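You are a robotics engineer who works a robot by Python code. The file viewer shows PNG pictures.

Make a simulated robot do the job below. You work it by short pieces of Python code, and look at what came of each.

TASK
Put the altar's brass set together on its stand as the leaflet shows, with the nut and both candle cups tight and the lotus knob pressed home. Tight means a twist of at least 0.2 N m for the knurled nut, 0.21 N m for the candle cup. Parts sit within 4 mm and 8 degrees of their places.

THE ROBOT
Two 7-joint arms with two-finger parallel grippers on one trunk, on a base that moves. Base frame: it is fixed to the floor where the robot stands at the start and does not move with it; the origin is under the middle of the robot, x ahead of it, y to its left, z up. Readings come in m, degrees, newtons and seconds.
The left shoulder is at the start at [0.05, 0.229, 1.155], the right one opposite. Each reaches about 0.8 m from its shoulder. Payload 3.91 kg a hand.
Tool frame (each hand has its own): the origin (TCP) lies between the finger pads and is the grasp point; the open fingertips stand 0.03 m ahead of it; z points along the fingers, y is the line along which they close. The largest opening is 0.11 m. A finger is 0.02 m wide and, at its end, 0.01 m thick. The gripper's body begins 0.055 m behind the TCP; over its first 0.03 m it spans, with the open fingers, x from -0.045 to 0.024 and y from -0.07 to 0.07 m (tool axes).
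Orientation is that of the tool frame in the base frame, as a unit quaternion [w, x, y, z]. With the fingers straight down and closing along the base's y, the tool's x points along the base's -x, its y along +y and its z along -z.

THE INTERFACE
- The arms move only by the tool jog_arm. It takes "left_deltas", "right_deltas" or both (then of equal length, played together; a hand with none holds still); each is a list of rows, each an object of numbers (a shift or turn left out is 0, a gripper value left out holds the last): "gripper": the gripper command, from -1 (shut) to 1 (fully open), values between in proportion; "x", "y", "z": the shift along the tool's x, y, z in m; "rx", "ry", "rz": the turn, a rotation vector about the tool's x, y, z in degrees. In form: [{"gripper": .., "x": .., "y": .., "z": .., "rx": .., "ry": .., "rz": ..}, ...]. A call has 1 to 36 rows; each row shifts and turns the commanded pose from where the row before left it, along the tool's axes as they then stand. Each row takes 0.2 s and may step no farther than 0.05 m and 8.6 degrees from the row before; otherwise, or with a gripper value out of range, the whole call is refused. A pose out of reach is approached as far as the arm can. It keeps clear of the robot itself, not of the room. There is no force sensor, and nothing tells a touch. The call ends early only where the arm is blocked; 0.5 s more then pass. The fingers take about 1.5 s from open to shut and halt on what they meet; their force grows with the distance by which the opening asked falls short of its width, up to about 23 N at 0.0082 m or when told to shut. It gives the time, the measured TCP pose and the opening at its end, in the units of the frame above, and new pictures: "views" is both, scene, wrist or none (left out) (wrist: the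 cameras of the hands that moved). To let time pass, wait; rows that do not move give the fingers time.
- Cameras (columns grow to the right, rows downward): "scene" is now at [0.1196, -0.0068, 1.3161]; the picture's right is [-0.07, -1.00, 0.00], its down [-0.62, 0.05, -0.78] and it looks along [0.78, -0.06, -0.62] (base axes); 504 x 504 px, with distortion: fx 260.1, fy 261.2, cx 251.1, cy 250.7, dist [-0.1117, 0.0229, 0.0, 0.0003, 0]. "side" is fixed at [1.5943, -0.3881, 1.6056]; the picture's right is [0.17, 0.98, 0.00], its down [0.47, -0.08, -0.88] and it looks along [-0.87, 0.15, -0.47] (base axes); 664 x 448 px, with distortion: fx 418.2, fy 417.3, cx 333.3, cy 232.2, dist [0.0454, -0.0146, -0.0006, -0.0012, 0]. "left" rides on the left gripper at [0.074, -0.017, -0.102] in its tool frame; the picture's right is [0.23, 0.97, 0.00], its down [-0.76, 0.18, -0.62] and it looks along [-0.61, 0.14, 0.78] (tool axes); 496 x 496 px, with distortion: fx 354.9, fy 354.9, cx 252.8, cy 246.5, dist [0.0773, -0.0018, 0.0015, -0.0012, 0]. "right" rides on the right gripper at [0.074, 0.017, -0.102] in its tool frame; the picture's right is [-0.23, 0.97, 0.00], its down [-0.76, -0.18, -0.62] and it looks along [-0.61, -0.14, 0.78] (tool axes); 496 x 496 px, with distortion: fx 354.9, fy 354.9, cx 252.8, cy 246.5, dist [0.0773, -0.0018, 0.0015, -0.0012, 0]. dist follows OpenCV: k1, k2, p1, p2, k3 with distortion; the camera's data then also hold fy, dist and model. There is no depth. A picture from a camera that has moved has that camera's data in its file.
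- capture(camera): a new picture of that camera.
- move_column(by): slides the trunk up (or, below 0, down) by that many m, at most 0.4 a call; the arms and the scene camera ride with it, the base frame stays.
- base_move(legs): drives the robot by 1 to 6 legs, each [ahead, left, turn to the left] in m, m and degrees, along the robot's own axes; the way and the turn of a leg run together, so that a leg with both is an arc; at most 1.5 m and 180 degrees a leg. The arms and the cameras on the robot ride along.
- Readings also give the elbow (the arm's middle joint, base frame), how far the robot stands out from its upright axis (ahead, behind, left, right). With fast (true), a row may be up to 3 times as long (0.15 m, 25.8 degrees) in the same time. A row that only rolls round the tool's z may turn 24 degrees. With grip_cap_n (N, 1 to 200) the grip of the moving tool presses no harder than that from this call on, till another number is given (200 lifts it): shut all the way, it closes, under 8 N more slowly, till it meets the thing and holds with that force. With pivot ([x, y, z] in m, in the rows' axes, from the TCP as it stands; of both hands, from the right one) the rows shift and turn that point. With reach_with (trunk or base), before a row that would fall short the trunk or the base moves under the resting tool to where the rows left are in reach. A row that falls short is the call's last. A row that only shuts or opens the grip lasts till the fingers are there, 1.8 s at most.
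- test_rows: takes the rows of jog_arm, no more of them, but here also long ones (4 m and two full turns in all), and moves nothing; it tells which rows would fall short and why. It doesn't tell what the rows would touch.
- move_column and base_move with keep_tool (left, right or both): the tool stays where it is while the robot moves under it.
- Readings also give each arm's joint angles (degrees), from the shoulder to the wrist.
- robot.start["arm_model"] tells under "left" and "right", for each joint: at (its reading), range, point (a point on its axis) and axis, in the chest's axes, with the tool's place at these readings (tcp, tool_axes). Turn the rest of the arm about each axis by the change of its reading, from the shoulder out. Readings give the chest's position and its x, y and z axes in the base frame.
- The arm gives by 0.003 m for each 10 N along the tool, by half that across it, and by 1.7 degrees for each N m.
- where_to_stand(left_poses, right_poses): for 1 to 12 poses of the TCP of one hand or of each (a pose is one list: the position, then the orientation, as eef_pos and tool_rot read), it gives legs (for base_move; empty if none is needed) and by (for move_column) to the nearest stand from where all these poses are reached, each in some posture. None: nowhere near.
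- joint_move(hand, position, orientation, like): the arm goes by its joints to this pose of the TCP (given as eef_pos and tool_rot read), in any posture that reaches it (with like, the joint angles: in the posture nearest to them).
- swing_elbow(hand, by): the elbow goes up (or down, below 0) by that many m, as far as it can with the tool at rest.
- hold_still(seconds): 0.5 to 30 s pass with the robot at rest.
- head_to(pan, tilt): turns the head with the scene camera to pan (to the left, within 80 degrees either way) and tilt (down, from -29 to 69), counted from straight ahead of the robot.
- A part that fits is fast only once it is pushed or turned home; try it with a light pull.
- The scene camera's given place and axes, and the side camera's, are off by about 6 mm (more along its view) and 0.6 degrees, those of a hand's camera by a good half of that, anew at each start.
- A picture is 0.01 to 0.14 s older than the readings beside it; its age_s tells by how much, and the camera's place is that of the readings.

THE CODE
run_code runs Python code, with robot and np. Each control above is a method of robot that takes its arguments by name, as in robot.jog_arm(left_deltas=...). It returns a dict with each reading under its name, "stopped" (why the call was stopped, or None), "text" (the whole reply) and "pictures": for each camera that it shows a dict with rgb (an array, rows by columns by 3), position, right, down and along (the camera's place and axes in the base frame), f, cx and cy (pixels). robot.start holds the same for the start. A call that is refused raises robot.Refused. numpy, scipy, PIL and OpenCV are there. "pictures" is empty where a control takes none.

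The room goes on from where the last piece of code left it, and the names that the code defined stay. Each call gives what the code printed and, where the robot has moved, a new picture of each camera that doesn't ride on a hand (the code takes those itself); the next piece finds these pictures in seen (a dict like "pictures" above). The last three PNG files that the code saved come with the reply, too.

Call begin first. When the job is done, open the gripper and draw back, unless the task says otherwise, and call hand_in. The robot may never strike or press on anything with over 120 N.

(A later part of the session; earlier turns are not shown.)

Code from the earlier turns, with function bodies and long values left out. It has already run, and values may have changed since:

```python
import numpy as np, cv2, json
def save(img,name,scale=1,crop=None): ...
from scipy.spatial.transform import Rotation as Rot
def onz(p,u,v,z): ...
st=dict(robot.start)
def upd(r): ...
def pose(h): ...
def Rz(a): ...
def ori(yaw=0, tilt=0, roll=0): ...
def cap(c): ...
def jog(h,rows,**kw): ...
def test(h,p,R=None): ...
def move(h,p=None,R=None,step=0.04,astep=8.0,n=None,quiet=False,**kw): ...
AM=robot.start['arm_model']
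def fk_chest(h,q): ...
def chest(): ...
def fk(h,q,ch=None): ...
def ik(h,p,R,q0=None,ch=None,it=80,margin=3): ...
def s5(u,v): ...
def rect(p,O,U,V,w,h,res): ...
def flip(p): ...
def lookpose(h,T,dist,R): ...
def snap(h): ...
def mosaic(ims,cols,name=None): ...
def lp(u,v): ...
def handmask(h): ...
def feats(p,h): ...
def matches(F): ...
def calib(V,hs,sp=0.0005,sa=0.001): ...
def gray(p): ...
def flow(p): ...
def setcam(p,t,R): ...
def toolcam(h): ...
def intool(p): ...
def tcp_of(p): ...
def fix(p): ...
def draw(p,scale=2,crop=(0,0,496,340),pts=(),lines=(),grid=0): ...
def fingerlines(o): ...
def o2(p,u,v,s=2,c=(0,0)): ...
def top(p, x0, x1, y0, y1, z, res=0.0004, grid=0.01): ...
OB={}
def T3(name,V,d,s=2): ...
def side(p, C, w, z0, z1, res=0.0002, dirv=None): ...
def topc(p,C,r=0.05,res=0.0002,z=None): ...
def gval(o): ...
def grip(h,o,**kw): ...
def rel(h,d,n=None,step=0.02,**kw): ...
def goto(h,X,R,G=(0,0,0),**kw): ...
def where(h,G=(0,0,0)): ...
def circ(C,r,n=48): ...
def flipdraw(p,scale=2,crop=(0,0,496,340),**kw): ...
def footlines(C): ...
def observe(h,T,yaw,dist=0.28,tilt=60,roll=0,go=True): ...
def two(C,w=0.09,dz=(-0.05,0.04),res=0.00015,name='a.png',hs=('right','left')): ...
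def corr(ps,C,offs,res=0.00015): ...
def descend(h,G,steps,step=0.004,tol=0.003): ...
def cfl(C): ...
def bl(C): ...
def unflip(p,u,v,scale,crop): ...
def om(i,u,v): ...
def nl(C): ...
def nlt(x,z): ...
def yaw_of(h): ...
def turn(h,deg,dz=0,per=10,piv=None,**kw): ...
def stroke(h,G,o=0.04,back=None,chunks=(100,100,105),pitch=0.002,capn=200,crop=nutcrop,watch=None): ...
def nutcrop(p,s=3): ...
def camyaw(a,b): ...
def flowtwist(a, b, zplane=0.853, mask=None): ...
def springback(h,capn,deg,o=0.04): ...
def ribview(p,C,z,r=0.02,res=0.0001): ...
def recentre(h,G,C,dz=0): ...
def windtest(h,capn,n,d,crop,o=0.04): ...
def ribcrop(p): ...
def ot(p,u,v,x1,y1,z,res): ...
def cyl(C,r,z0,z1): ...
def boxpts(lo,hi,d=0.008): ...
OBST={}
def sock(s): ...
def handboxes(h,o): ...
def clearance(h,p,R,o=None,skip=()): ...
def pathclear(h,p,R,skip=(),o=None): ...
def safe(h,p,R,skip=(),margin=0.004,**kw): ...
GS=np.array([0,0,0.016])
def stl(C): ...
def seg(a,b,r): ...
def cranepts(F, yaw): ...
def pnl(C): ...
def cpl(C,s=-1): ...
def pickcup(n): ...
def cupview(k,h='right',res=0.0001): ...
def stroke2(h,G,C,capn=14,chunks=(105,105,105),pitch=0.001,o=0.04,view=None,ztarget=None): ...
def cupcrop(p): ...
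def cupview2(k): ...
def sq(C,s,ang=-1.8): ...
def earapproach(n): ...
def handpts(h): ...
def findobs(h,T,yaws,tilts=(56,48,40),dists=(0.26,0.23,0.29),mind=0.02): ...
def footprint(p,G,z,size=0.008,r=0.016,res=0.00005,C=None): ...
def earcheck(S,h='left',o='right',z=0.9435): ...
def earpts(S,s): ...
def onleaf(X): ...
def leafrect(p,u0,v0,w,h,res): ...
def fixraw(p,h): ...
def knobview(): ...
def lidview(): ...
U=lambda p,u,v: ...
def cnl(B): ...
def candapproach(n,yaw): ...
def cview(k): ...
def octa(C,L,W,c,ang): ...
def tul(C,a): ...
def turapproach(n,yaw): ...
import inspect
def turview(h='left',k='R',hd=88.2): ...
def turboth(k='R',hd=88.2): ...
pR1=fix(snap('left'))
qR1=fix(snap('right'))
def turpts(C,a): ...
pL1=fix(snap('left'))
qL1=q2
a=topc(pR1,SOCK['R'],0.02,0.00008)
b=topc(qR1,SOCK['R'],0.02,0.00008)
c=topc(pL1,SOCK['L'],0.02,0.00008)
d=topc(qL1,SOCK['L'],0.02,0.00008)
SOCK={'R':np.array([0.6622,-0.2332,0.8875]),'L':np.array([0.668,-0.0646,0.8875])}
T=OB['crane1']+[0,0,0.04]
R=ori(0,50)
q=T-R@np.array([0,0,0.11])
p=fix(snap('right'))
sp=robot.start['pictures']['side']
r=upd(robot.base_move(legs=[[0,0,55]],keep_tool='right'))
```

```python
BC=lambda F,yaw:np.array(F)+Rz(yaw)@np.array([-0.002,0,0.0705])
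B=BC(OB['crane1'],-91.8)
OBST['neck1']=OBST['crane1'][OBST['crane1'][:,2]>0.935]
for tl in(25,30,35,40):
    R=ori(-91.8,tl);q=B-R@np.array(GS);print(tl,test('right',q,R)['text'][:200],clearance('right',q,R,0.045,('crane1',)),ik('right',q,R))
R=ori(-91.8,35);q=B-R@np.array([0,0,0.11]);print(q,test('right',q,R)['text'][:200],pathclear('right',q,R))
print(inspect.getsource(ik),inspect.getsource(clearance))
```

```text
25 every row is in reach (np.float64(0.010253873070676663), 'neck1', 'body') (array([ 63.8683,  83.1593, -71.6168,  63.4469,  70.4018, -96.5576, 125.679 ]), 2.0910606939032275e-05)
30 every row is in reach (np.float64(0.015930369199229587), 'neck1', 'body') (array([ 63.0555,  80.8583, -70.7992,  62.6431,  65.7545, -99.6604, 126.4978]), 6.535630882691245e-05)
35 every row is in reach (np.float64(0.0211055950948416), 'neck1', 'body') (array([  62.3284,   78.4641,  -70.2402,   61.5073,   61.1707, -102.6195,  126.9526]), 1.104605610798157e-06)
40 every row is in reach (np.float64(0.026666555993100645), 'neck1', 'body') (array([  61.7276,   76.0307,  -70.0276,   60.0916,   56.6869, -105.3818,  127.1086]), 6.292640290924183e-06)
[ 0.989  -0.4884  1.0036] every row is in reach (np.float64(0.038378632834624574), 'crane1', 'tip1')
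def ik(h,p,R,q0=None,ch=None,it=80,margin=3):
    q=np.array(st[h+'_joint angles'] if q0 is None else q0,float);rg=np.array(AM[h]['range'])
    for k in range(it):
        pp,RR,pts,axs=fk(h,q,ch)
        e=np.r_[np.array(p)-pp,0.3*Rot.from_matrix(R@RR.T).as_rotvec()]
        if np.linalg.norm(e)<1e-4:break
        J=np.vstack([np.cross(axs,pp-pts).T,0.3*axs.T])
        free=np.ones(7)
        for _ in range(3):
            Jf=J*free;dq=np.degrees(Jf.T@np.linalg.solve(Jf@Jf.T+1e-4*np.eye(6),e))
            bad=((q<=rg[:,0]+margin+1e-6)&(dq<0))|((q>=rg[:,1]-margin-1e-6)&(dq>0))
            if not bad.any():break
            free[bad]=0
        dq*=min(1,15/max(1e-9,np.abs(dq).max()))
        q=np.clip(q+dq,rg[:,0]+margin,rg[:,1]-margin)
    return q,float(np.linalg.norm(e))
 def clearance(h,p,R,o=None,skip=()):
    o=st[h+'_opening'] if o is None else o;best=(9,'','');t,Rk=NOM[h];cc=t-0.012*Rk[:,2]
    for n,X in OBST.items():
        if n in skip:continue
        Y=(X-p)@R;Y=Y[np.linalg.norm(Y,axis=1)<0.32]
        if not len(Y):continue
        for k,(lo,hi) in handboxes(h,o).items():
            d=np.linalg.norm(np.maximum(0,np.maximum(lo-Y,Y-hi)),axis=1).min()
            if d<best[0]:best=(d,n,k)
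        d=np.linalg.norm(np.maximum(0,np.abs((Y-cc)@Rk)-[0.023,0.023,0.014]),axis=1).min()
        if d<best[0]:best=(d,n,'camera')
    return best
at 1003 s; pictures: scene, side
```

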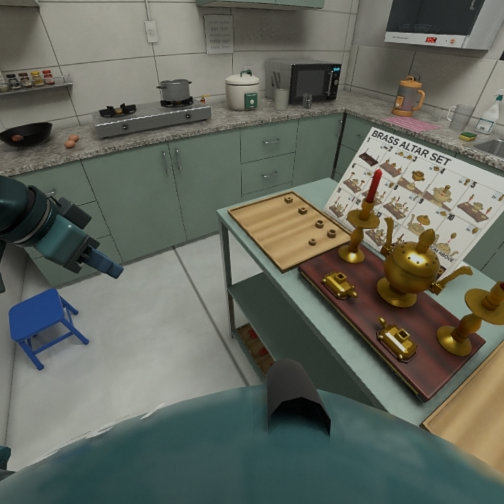

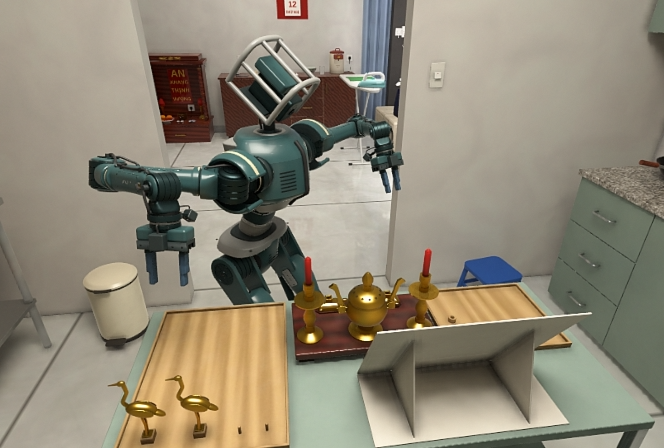

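```python
Rp=ori(88.2,35);Bp=BC(SOCK['R']+[0,0,0.003],88.2);print('place',clearance('right',Bp-Rp@np.array(GS),Rp,0.045,()))
R=ori(-91.8,35)
safe('right',(0.90,-0.52,1.07),ori(-60,25),margin=0.02)
safe('right',B-R@np.array([0,0,0.11]),R,margin=0.02);print(st['right_elbow'])
p=fix(snap('right'));pc2=p
def cranelines(F,yaw):
    W=lambda P:np.array(P,float)@Rz(yaw).T+F
    return [sq(F,0.017,yaw),W([[-.043,0,.049],[-.028,0,.061]]),W([[-.028,0,.061],[-.015,0,.081],[.003,0,.087],[.02,0,.085],[.026,0,.096],[.015,0,.119],[.016,0,.142],[.042,0,.140]]),W([[0,0,0],[0,0,.056]])]
save(flipdraw(p,3,(100,0,400,330),lines=cranelines(OB['crane1'],-91.8)),'a.png')
```

```text
place (np.float64(0.020990514181544295), 'rodR', 'body')
[0.7436, -0.5178, 1.2565]
at 1008 s; pictures: scene, side, a.png
```

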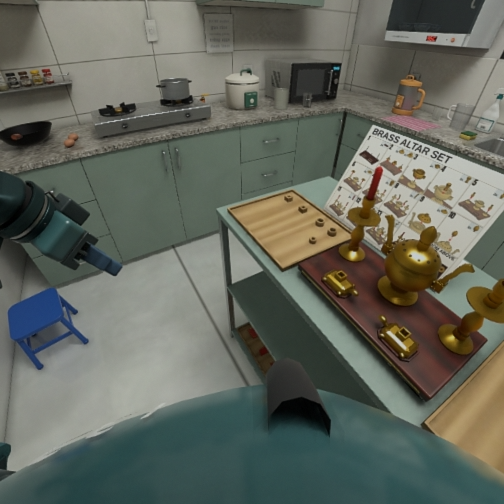

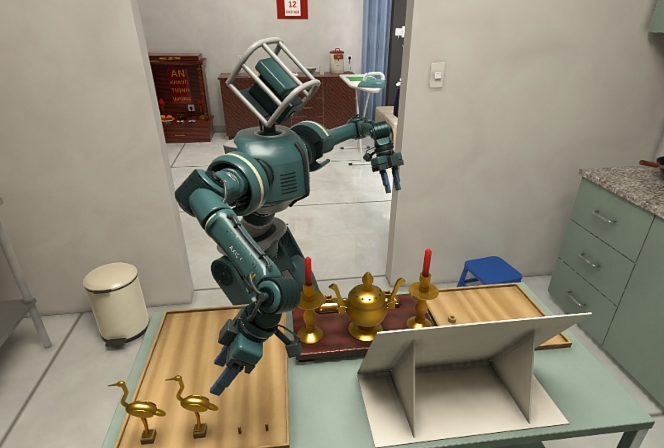

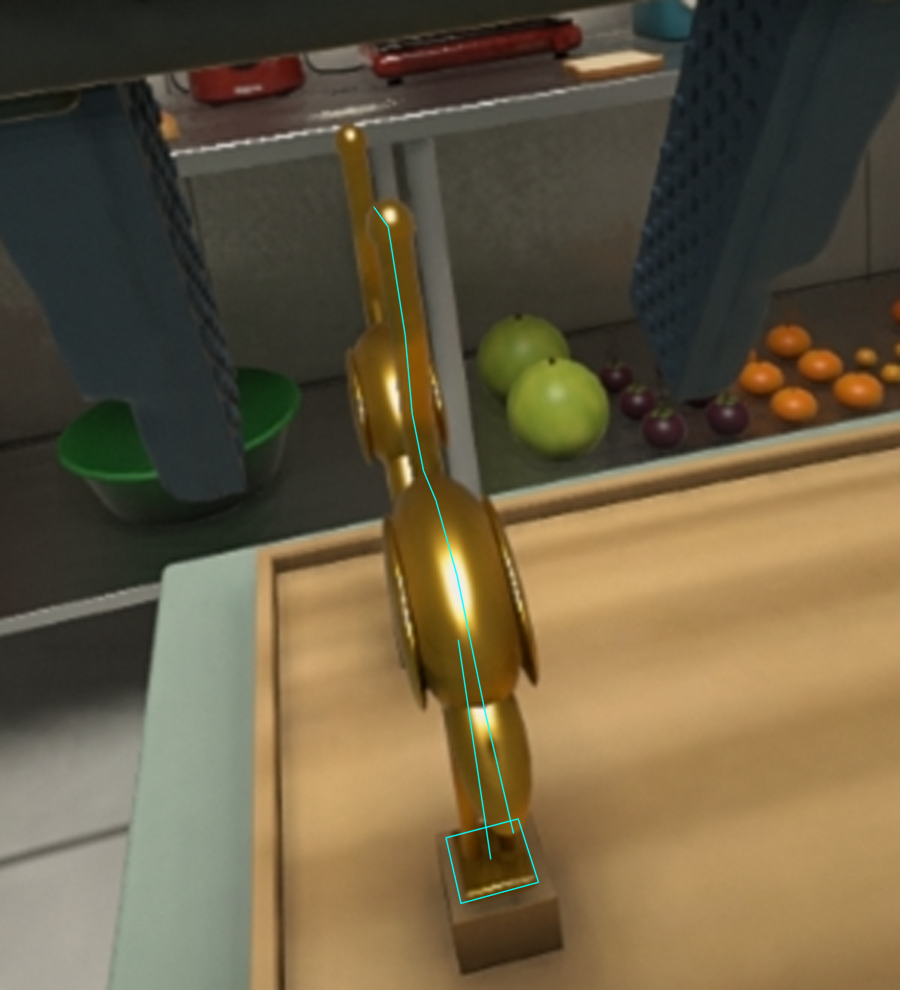

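```python
BC=lambda F,yaw:np.array(F)+Rz(yaw)@np.array([-0.0035,0,0.070])
B=BC(OB['crane1'],-91.8);GK=np.array([0,0,0.014])
grip('right',0.05)
goto('right',B-R@np.array([0,0,0.035]),R,GK,skip=('crane1',),step=0.015)
goto('right',B,R,GK,skip=('crane1',),step=0.008)
p=fix(snap('right'));t,Rt=p['T'];print('body in tool',Rt.T@(B-t))
save(flipdraw(p,3,(100,0,400,330),lines=cranelines(OB['crane1'],-91.8)),'a.png')
```

```text
right opening 0.0499
body in tool [ 0.0009 -0.0011  0.0144]
at 1011 s; pictures: scene, side, a.png
```

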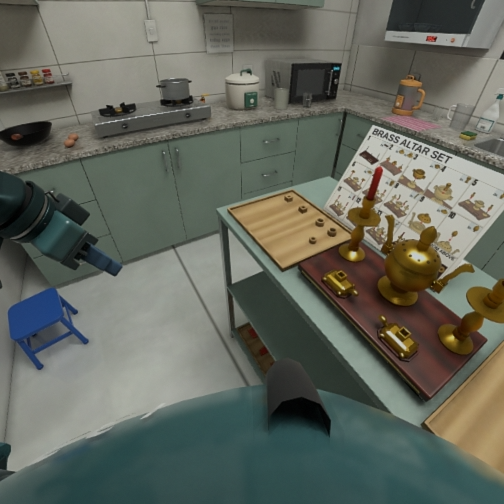

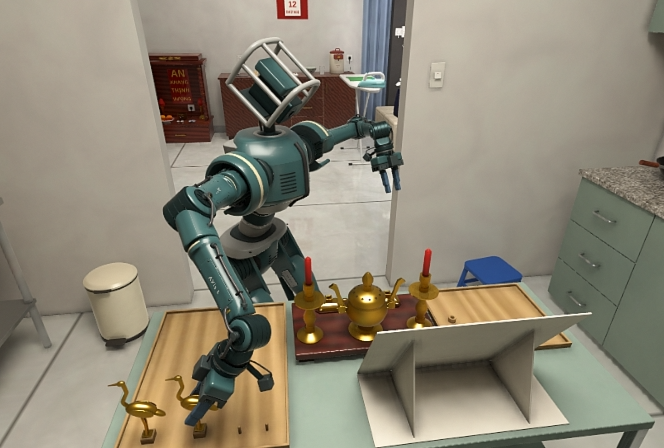

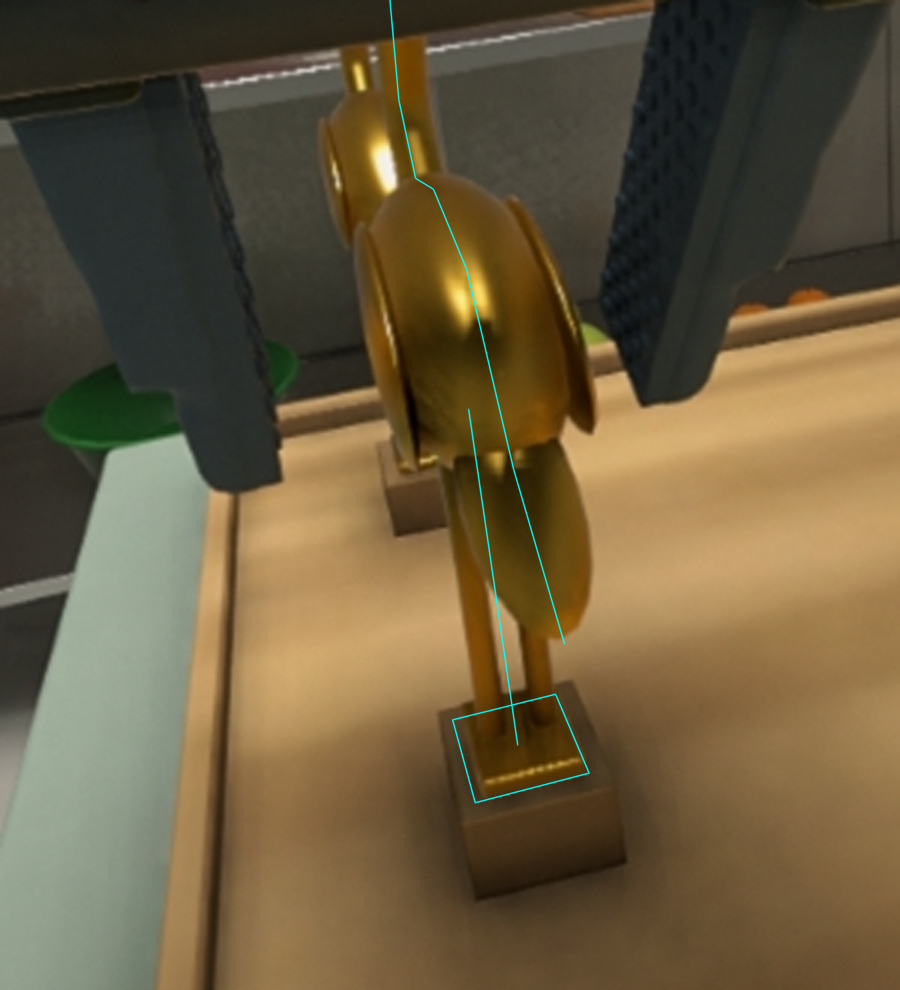

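```python
jog('right',[{'y':-0.001,'x':0.0005}])
grip('right',0,grip_cap_n=5);jog('right',[{}]*3);print(st['right_opening'])
p1=fix(snap('right'))
grip('right',0,grip_cap_n=200);jog('right',[{}]*3);print(st['right_opening'])
p2=fix(snap('right'));t,Rt=p2['T'];FT=Rt.T@(OB['crane1']-t);RC=Rt.T@Rz(-91.8);print('foot in tool',FT)
mosaic([flipdraw(p,3,(100,0,400,330),lines=cranelines(OB['crane1'],-91.8)) for p in(p1,p2)],2,'a.png')
```

```text
right opening 0.0259
0.0259
right opening 0.0246
0.0246
foot in tool [ 0.0371 -0.0005  0.0719]
at 1016 s; pictures: scene, side, a.png
```

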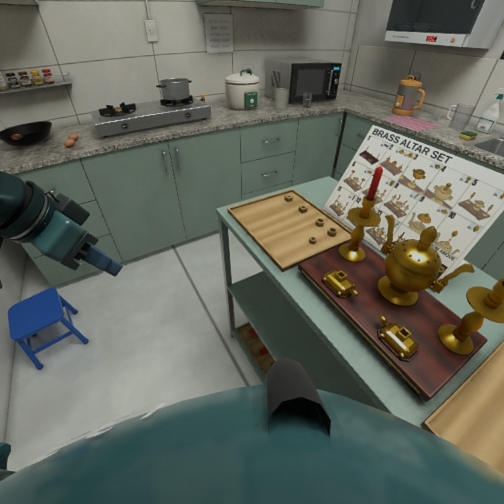

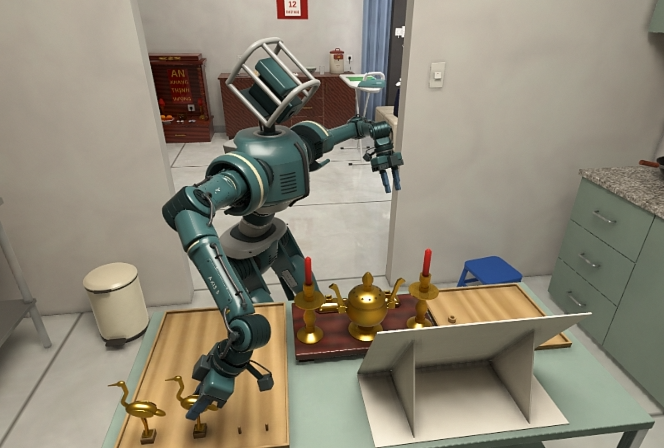

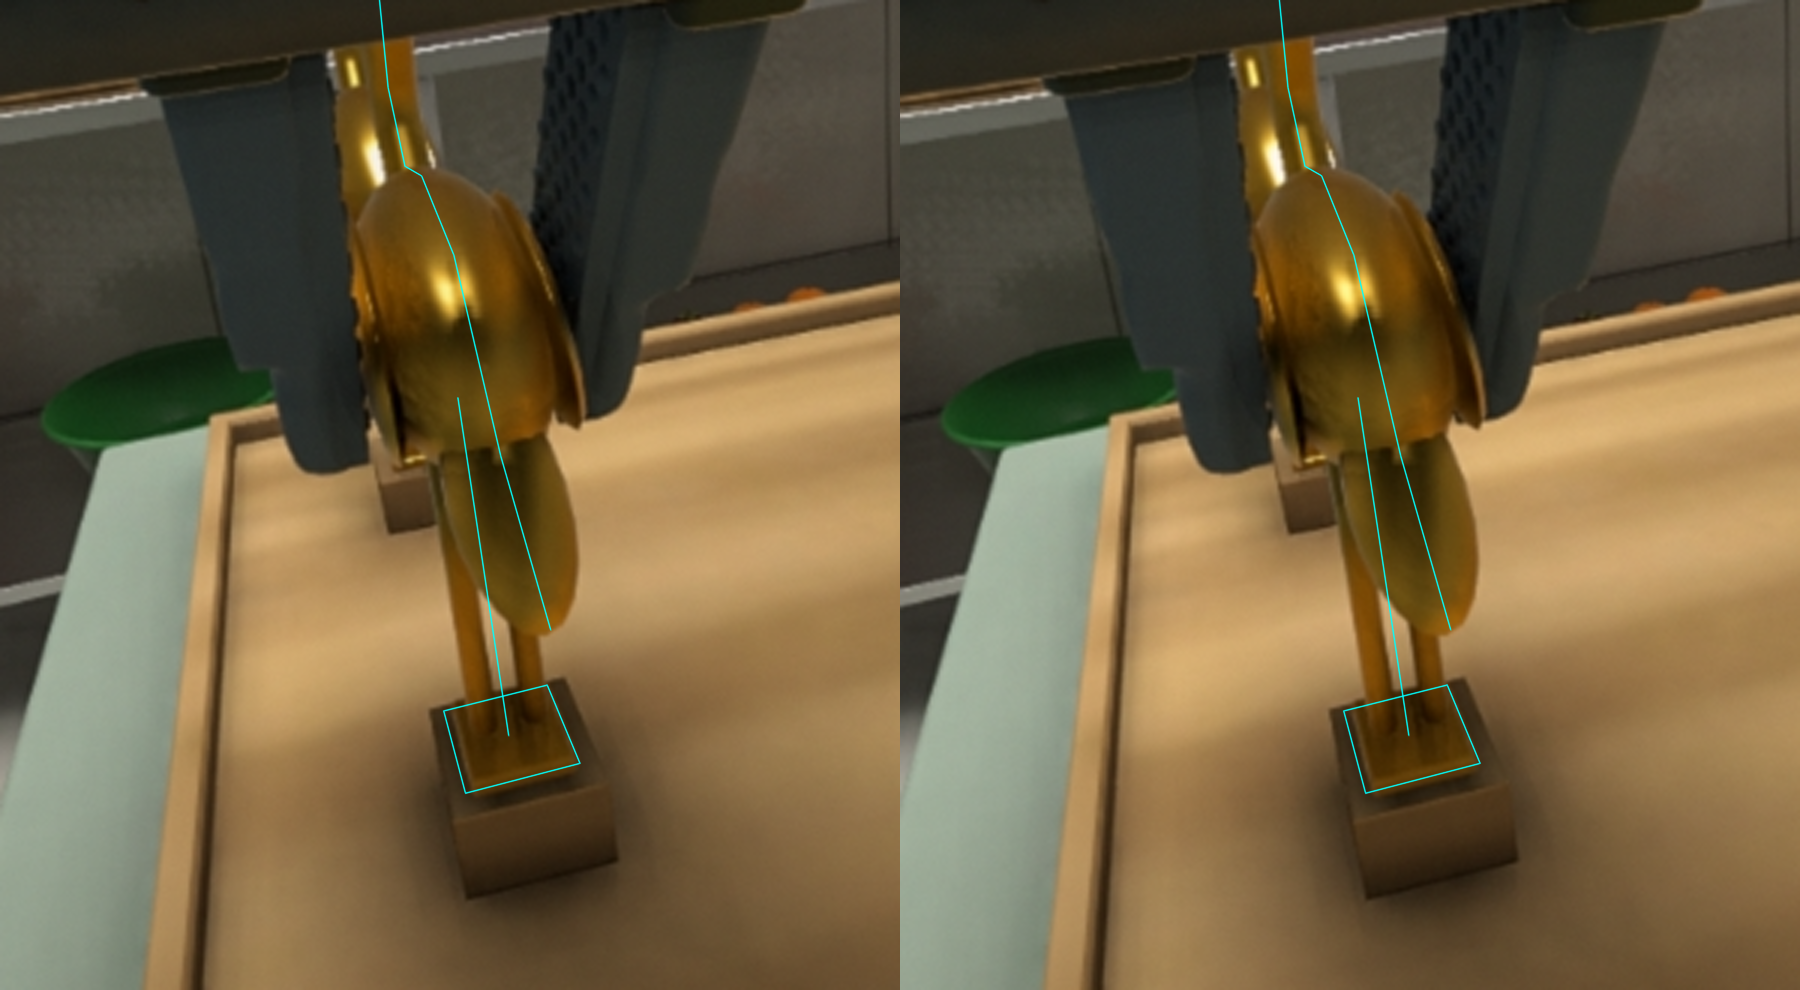

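```python
del OBST['crane1'];del OBST['neck1']
rel('right',[0,0,0.008],step=0.003);p1=fix(snap('right'))
rel('right',[0,0,0.014],step=0.004);rel('right',[0,0,0.02],step=0.01);p2=fix(snap('right'))
def heldlines(p):
    t,Rt=p['T'];Fw=t+Rt@FT;Rc=Rt@RC
    W=lambda P:np.array(P,float)@Rc.T+Fw
    s=lambda a,z:W([[a,a,z],[a,-a,z],[-a,-a,z],[-a,a,z],[a,a,z]])
    return [s(.0085,0),s(.006,-.013),W([[-.043,0,.049],[-.028,0,.061]])]
mosaic([flipdraw(p,4,(120,0,340,240),lines=heldlines(p)) for p in(p1,p2)],2,'a.png')
```

```text
at 1019 s; pictures: scene, side, a.png
```

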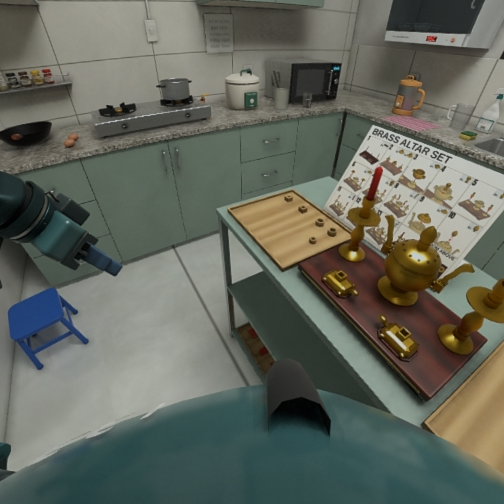

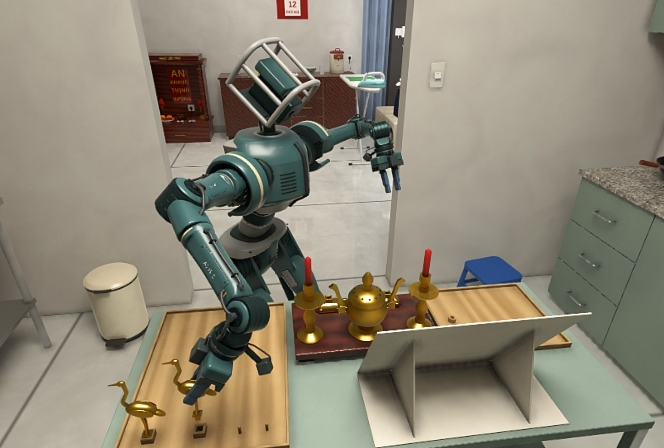

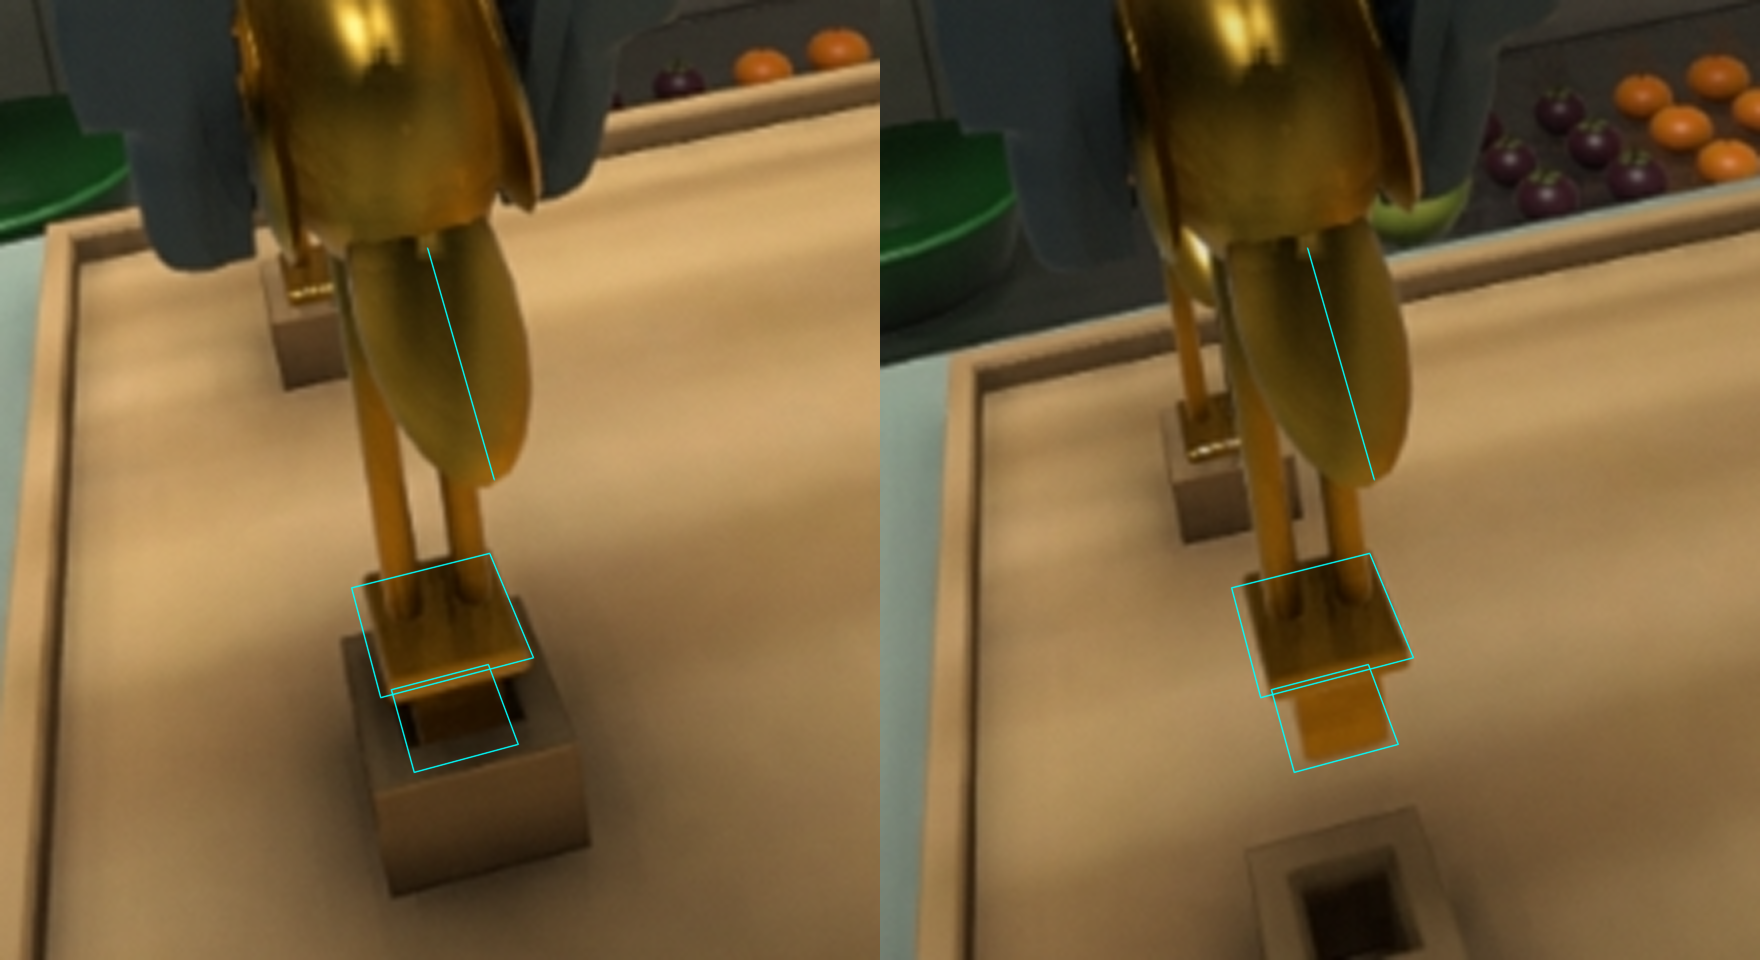

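```python
TB=FT+RC@np.array([0.0005,0,-0.013])   # tenon's bottom centre in the tool
goto('right',(0.96,-0.53,0.885),R,TB,margin=0.015,step=0.02)
goto('right',(0.86,-0.54,0.885),ori(-35,35),TB,margin=0.02,step=0.02)
r=upd(robot.base_move(legs=[[0,0,-53.9]],keep_tool='right'));print(r['stopped'],st['robot x, y, heading'],where('right',TB),st['right_joint angles'],st['right_opening'])
p=fix(snap('right'));save(flipdraw(p,4,(120,0,340,240),lines=heldlines(p)),'a.png')
```

```text
right at [ 0.8509 -0.5296  0.978 ] err mm [-0.2  3.4 -0.2] deg [ 0.4  0.2 -0.2] open 0.0246 J [14.1, 130.2, -50.0, 127.1, 67.9, -56.4, 122.4]
None [0.2414, -0.3824, 15.3] [ 0.8603 -0.5357  0.885 ] [-56.4, 147.1, 37.1, 98.1, 79.1, -65.6, 113.2] 0.0246
at 1028 s; pictures: scene, side, a.png
```

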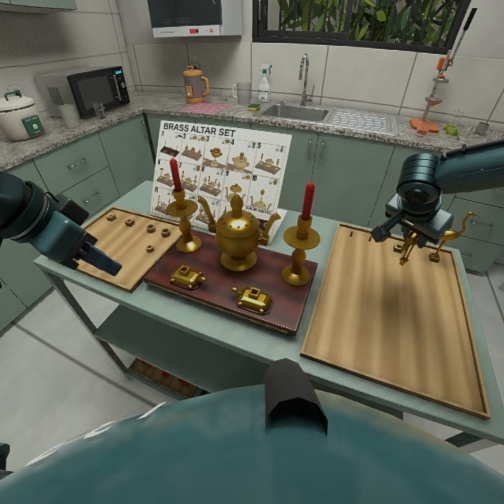

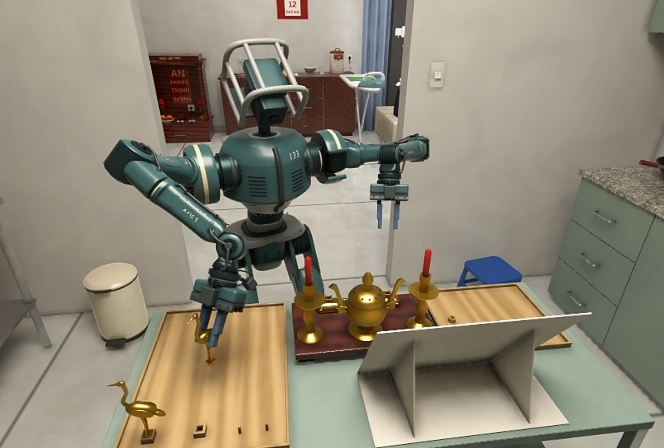

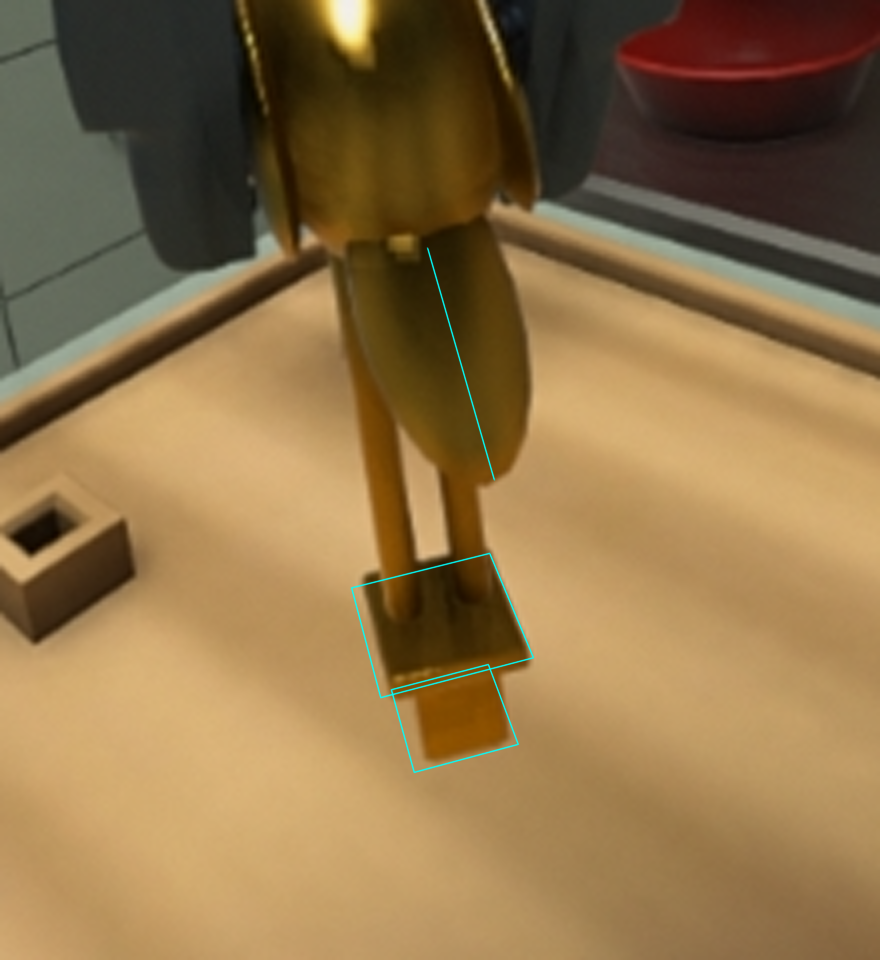

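```python
print(r['text'][:400]);print(AM['right']['range'],st['right_elbow'])
goto('right',(0.86,-0.52,0.885),ori(15,35),TB,margin=0.02,step=0.02);print(st['right_joint angles'],st['right_elbow'])
r=upd(robot.swing_elbow(hand='right',by=-0.12));print(r['stopped'],st['right_joint angles'],st['right_elbow'],where('right',TB))
```

```text
t: 1027.7
left_eef_pos: [0.5179, -0.0292, 1.0478]
left_tool_rot: [0.219, 0.12, 0.968, -0.026]
left_opening: 0.0355
left_joint angles: [85.6, 82.9, -69.7, 137.6, 90.3, -78.3, 26.1]
left_elbow: [0.2021, 0.1617, 1.1573]
right_eef_pos: [0.8513, -0.5287, 0.9782]
right_tool_rot: [0.287, 0.286, 0.91, -0.09]
right_opening: 0.0246
right_joint angles: [-56.4, 147.1, 37.1, 98.1, 79.1, -65.6, 113.2]
right_elb
[[-66.0, 170.0], [-23.0, 147.0], [-147.0, 147.0], [2.0, 144.0], [-164.0, 164.0], [-115.0, 115.0], [-172.0, 172.0]] [0.6147, -0.6756, 1.2923]
[-51.3, 130.4, 34.0, 107.0, 71.8, -39.3, 65.3] [0.5788, -0.7611, 1.2729]
None [-65.4, 121.9, 54.6, 107.0, 67.5, -50.9, 59.5] [0.5779, -0.7861, 1.2194] [ 0.8602 -0.5201  0.8846]
at 1030 s; pictures: scene, side
```

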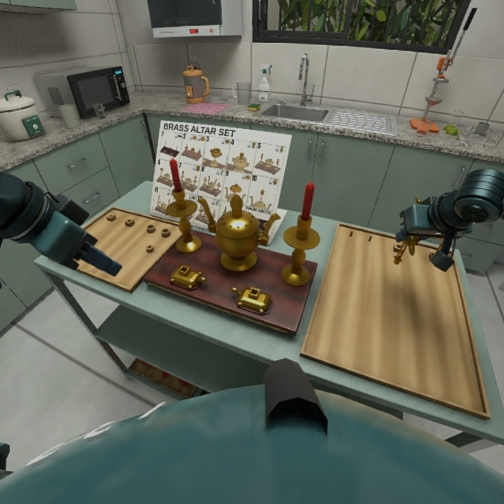

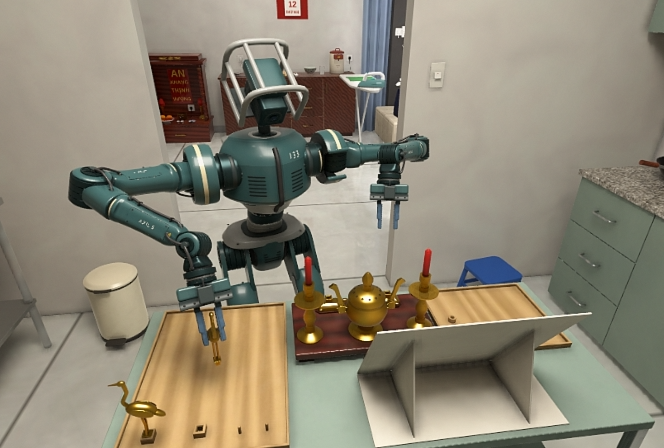

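```python
r=upd(robot.base_move(legs=[[0,0,-15.3],[0,0.18,0]]));print(r['stopped'],st['robot x, y, heading'],where('right',TB),st['right_joint angles'],st['right_opening'])
Rp=ori(88.2,35)
for X,Rr in[((0.72,-0.48,0.905),ori(60,35)),((0.66,-0.40,0.905),Rp),(SOCK['R']+[0,0,0.015],Rp),(SOCK['R']+[0,0,-0.012],Rp)]:
    q=np.array(X)-Rr@TB;print(X,test('right',q,Rr)['text'][:300],ik('right',q,Rr),ik('right',q,Rr,q0=[60,60,-60,110,90,-60,0]))
```

```text
None [0.2403, -0.1988, 0.1] [ 0.8    -0.5025  0.8855] [-65.2, 122.0, 54.4, 107.0, 67.4, -50.8, 59.5] 0.0246
(0.72, -0.48, 0.905) every row is in reach (array([-62.9411, 107.9602,  57.3057, 105.8132, 116.7846, -51.7922, -37.7998]), 1.219342260883676e-05) (array([ 61.1567,  71.8287, -55.8604, 105.8317, 100.9203, -68.1343, -31.3821]), 9.515949619072376e-05)
(0.66, -0.4, 0.905) every row is in reach (array([-62.7457, 114.9322,  56.5104, 111.5651, 127.1721, -56.0577, -57.9363]), 1.611836505738518e-07) (array([ 62.0194,  65.0638, -56.4044, 111.574 , 107.1569, -76.8042, -46.4271]), 3.05781933049591e-07)
[ 0.6622 -0.2332  0.9025] every row is in reach (array([-62.9775, 143.7765,  56.0362, 111.8719, 126.6359, -35.9962, -36.3602]), 2.0744189019194977e-06) (array([ 68.5706,  39.4085, -64.9114, 111.8909,  90.8457, -73.3169, -21.1932]), 4.638782777032715e-05)
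[ 0.6622 -0.2332  0.8755] every row is in reach (array([-63.    , 144.    ,  51.36  , 113.1895, 126.9563, -30.9934, -38.8148]), 0.009514456672507847) (array([ 65.7562,  39.772 , -66.5787, 111.5813,  88.3571, -70.7711, -22.7866]), 5.31620296709485e-05)
at 1034 s; pictures: scene, side
```

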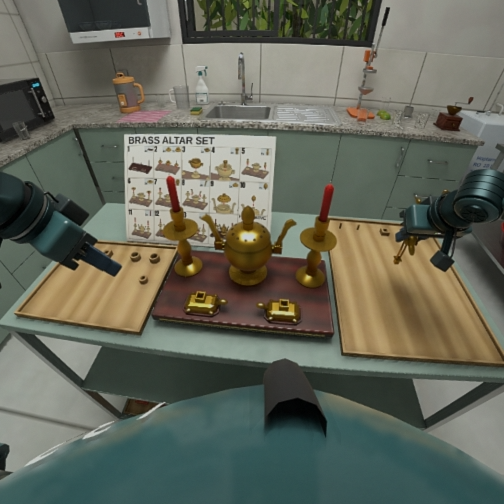

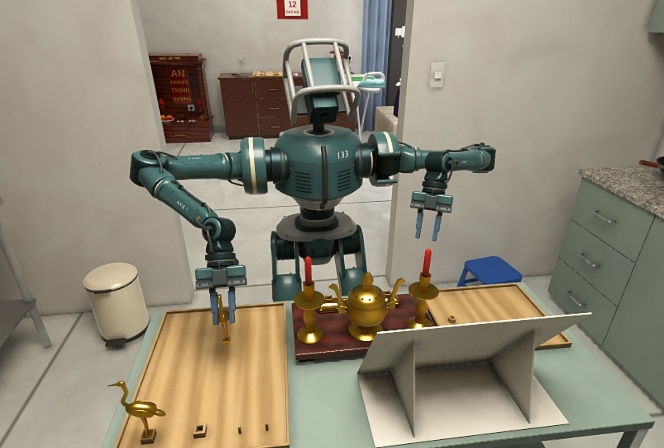

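```python
Rr=ori(45,35);X=np.array([0.70,-0.54,0.94])
goto('right',X,Rr,TB,margin=0.02,step=0.025)
q0=np.array(st['right_joint angles']);pp,RR=pose('right');print(q0)
for j1 in(40,55,65):
    q1,e=ik('right',pp,RR,q0=[j1,180-q0[1],-j1+5,q0[3],q0[4],q0[5],q0[6]]);print(q1,e)
    for s in(0.25,0.5,0.75):
        a,b,_,_=fk('right',q0+(q1-q0)*s);print('   ',s,(a+b@TB)-X,np.degrees(Rot.from_matrix(b@RR.T).as_rotvec()))
```

```text
[-42.1  96.3  45.6 111.  108.5 -58.5 -23.2]
[ 44.8505  81.9313 -34.1948 110.7045 100.103  -69.055  -20.3705] 6.320061957725845e-05
    0.25 [-0.0093 -0.0267  0.0039] [-0.4281 -0.1078 -3.3753]
    0.5 [-0.0125 -0.0324  0.0014] [ 0.3825  0.0131 -4.5597]
    0.75 [-0.0092 -0.0209 -0.0007] [ 1.002   0.1169 -3.2783]
[ 58.0731  83.7834 -49.1045 110.7007 101.9735 -66.5647 -20.8919] 2.256030098378995e-05
    0.25 [-0.009  -0.0261  0.0037] [-0.3139 -0.1213 -3.4031]
    0.5 [-0.0119 -0.0306  0.0009] [ 0.6755 -0.0221 -4.5395]
    0.75 [-0.0085 -0.0186 -0.001 ] [ 1.3016  0.0776 -3.1639]
[ 67.3869  84.4726 -59.2206 110.6995 102.8867 -65.3839 -21.1767] 1.3033103667105635e-05
    0.25 [-0.0091 -0.0262  0.0036] [-0.2264 -0.1292 -3.486 ]
    0.5 [-0.0118 -0.0299  0.0005] [ 0.9206 -0.0369 -4.5932]
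    0.75 [-0.0081 -0.0172 -0.0014] [ 1.5541  0.0627 -3.1106]
at 1035 s; pictures: scene, side
```

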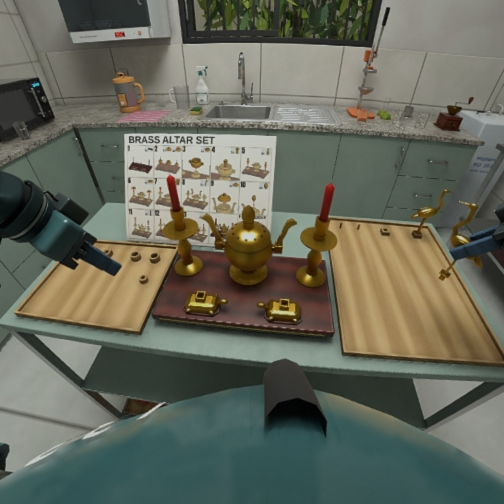

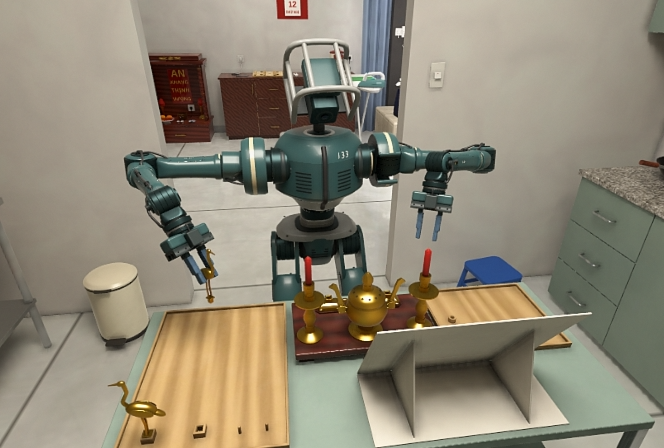

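```python
r=upd(robot.joint_move(hand='right',position=list(map(float,pp)),orientation=list(map(float,st['right_tool_rot'])),like=[67.4,84.5,-59.2,110.7,102.9,-65.4,-21.2]))
print(r['stopped'],st['right_joint angles'],where('right',TB),st['right_opening'])
p=fix(snap('right'));save(flipdraw(p,4,(120,0,340,240),lines=heldlines(p)),'a.png')
```

```text
None [-67.5, 95.7, 77.2, 109.8, 107.5, -65.3, -21.2] [ 0.6999 -0.5412  0.9425] 0.0246
at 1039 s; pictures: scene, side, a.png
```

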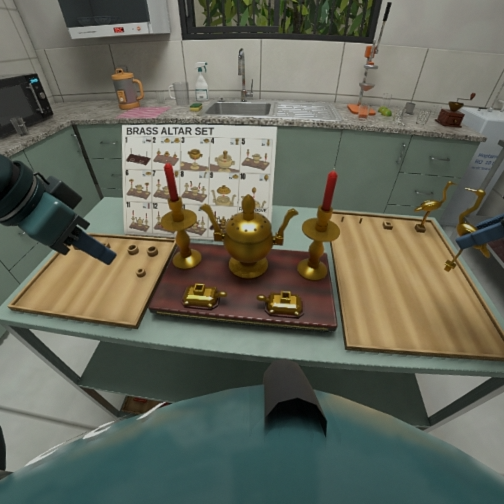

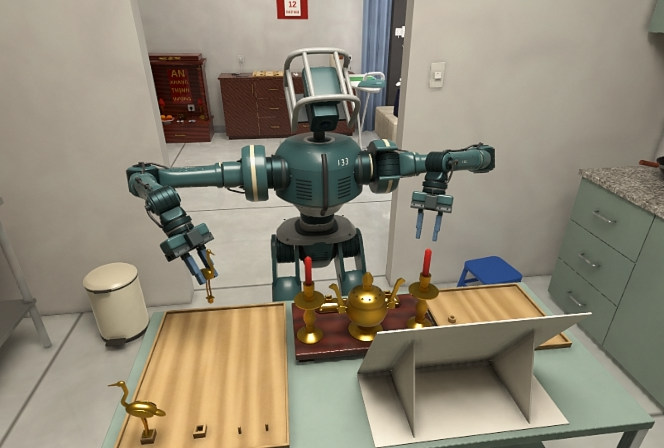

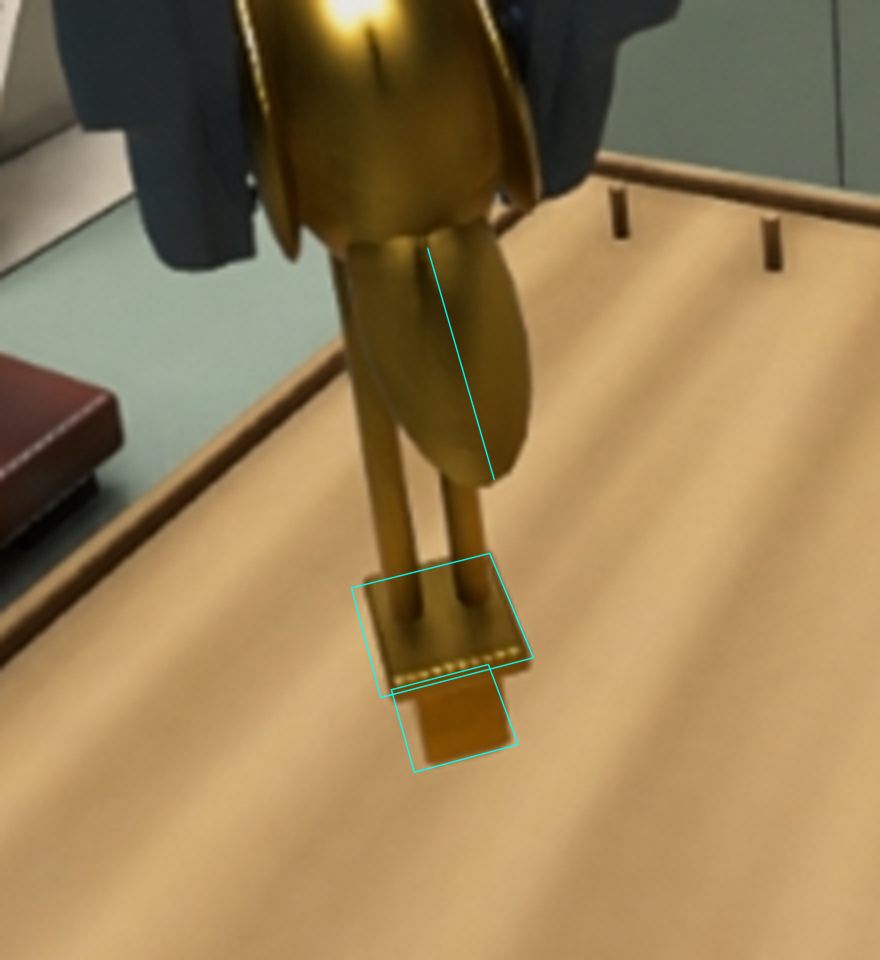

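```python
print(r['text']);print(fk('right',np.array(st['right_joint angles']))[0],pose('right')[0])
print({k:v for k,v in AM['right'].items()})
```

```text
t: 1039.2
left_eef_pos: [0.6018, 0.0621, 1.0479]
left_tool_rot: [0.213, 0.251, 0.943, -0.056]
left_opening: 0.0355
left_joint angles: [118.0, 82.1, -98.0, 136.1, 95.9, -77.9, 25.7]
left_elbow: [0.3473, 0.3322, 1.1541]
right_eef_pos: [0.6915, -0.5488, 1.0357]
right_tool_rot: [0.278, -0.363, 0.882, 0.115]
right_opening: 0.0246
right_joint angles: [-67.5, 95.7, 77.2, 109.8, 107.5, -65.3, -21.2]
right_elbow: [0.3389, -0.7342, 1.1462]
trunk travel left (down, up): [-0.376, 0.127]
robot x, y, heading: [0.2404, -0.1984, 0.1]
stands out: [0.485, 0.295, 0.596, 0.595]
chest position: [0.2406, -0.1997, 1.1319]
chest axes: [[1.0, -0.0024, -0.0003], [0.0024, 1.0, 0.0001], [0.0003, -0.0001, 1.0]]
head pan, tilt: [5.0, 42.0]
[ 0.6908 -0.5487  1.0363] [ 0.6915 -0.5488  1.0357]
{'at': [90.94, 44.19, -70.77, 97.4, -86.62, 109.6, -126.05], 'range': [[-66.0, 170.0], [-23.0, 147.0], [-147.0, 147.0], [2.0, 144.0], [-164.0, 164.0], [-115.0, 115.0], [-172.0, 172.0]], 'point': [[0.05, -0.1646, 0.0], [0.05, -0.229, 0.0], [0.1167, -0.2938, 0.0011], [0.2853, -0.4315, 0.0104], [0.3545, -0.3705, 0.0438], [0.4677, -0.2152, 0.1123], [0.4677, -0.2152, 0.0573]], 'axis': [[0.0, -1.0, 0.0], [0.0164, 0.0, -0.9999], [0.717, -0.697, 0.0117], [-0.245, -0.2362, 0.9403], [0.5548, 0.7612, 0.3357], [-0.8081, 0.589, 0.0], [0.0002, 0.0002, -1.0]], 'slides': [False, False, False, False, False, False, False], 'tcp': [0.4677, -0.2152, -0.0777], 'tool_axes': [[-1.0, 0.0006, -0.0002], [0.0006, 1.0, 0.0002], [0.0002, 0.0002, -1.0]]}
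at 1039 s; pictures: none, as the robot has not moved
```

```python
Rr=ori(70,35);X=np.array([0.68,-0.50,0.94]);q=X-Rr@TB
q0=np.array(st['right_joint angles']);pp,RR=pose('right')
q1,e=ik('right',q,Rr,q0=[65,75,-60,110,100,-65,-30]);print(q1,e)
for s in(0.25,0.5,0.75):
    a,b,_,_=fk('right',q0+(q1-q0)*s);print('   ',s,(a+b@TB))
x=Rot.from_matrix(Rr).as_quat()
r=upd(robot.joint_move(hand='right',position=list(map(float,q)),orientation=[float(x[3]),float(x[0]),float(x[1]),float(x[2])],like=[float(v) for v in q1]))
print(r['stopped'],st['right_joint angles'],where('right',TB),st['right_opening'],st['chest position'])
```

```text
[ 69.5335  77.5575 -55.9897 106.3041 113.1171 -78.3933 -42.0764] 8.480415053412247e-07
    0.25 [ 0.6814 -0.5757  0.9426]
    0.5 [ 0.6721 -0.5704  0.9339]
    0.75 [ 0.6746 -0.5349  0.9306]
None [-67.6, 101.2, 77.4, 106.0, 120.9, -72.2, -45.2] [ 0.6803 -0.4991  0.9409] 0.0246 [0.241, -0.1994, 1.1198]
at 1044 s; pictures: scene, side
```

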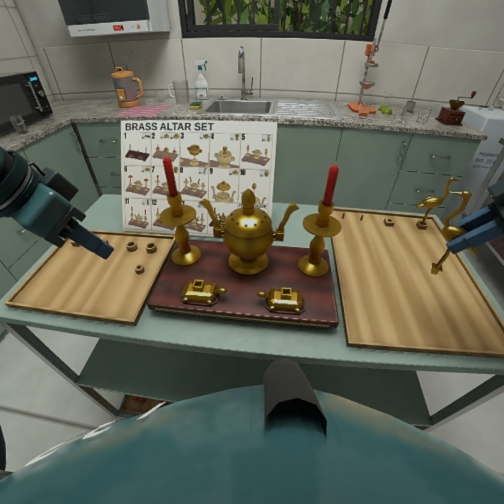

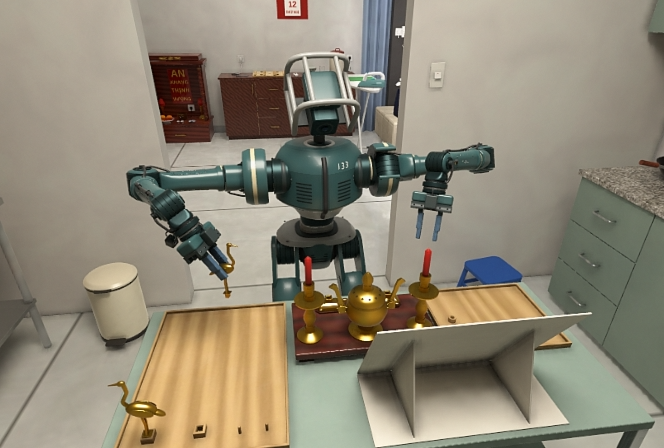

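```python
def rep(r=None): print(r and r.get('stopped'),st['right_joint angles'],'elbow',st['right_elbow'],'chest z',st['chest position'][2],where('right',TB))
r=upd(robot.swing_elbow(hand='right',by=0.12));rep(r)
goto('right',(0.66,-0.62,0.94),ori(55,35),TB,margin=0.02,step=0.025);rep()
```

```text
None [-18.2, 121.3, 9.9, 105.9, 149.9, -53.7, -66.0] elbow [0.3559, -0.6941, 1.2688] chest z 1.1196 [ 0.6804 -0.4991  0.9409]
None [10.8, 106.7, -14.9, 99.9, 135.6, -63.1, -59.0] elbow [0.2924, -0.7279, 1.2111] chest z 1.1271 [ 0.6607 -0.6189  0.9377]
at 1048 s; pictures: scene, side
```

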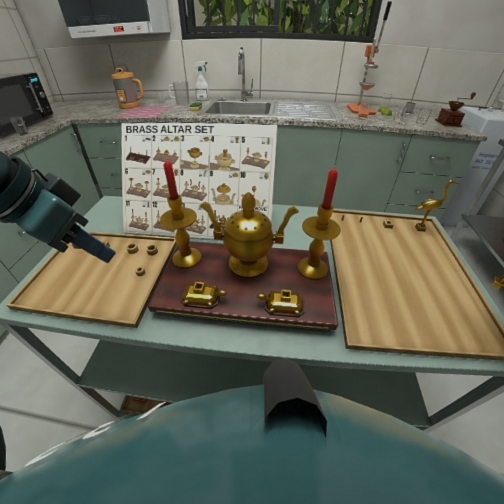

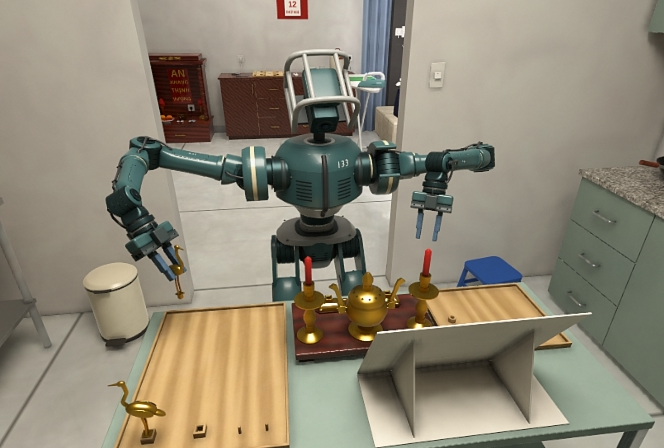

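```python
goto('right',(0.65,-0.62,0.94),ori(20,35),TB,margin=0.02,step=0.025);rep()
r=upd(robot.swing_elbow(hand='right',by=-0.07));rep(r)
```

```text
right at [ 0.6387 -0.6265  1.0353] err mm [-0.4 -3.2  2.1] deg [-0.2 -0.3 -0. ] open 0.0246 J [14.6, 128.3, -29.7, 119.0, 133.9, -30.8, -22.9]
None [14.6, 128.3, -29.7, 119.0, 133.9, -30.8, -22.9] elbow [0.2595, -0.6775, 1.3122] chest z 1.1285 [ 0.65   -0.6236  0.9422]
None [28.4, 115.6, -32.5, 118.9, 114.1, -43.4, -9.0] elbow [0.2472, -0.7108, 1.2455] chest z 1.1286 [ 0.6507 -0.6221  0.9406]
at 1050 s; pictures: scene, side
```

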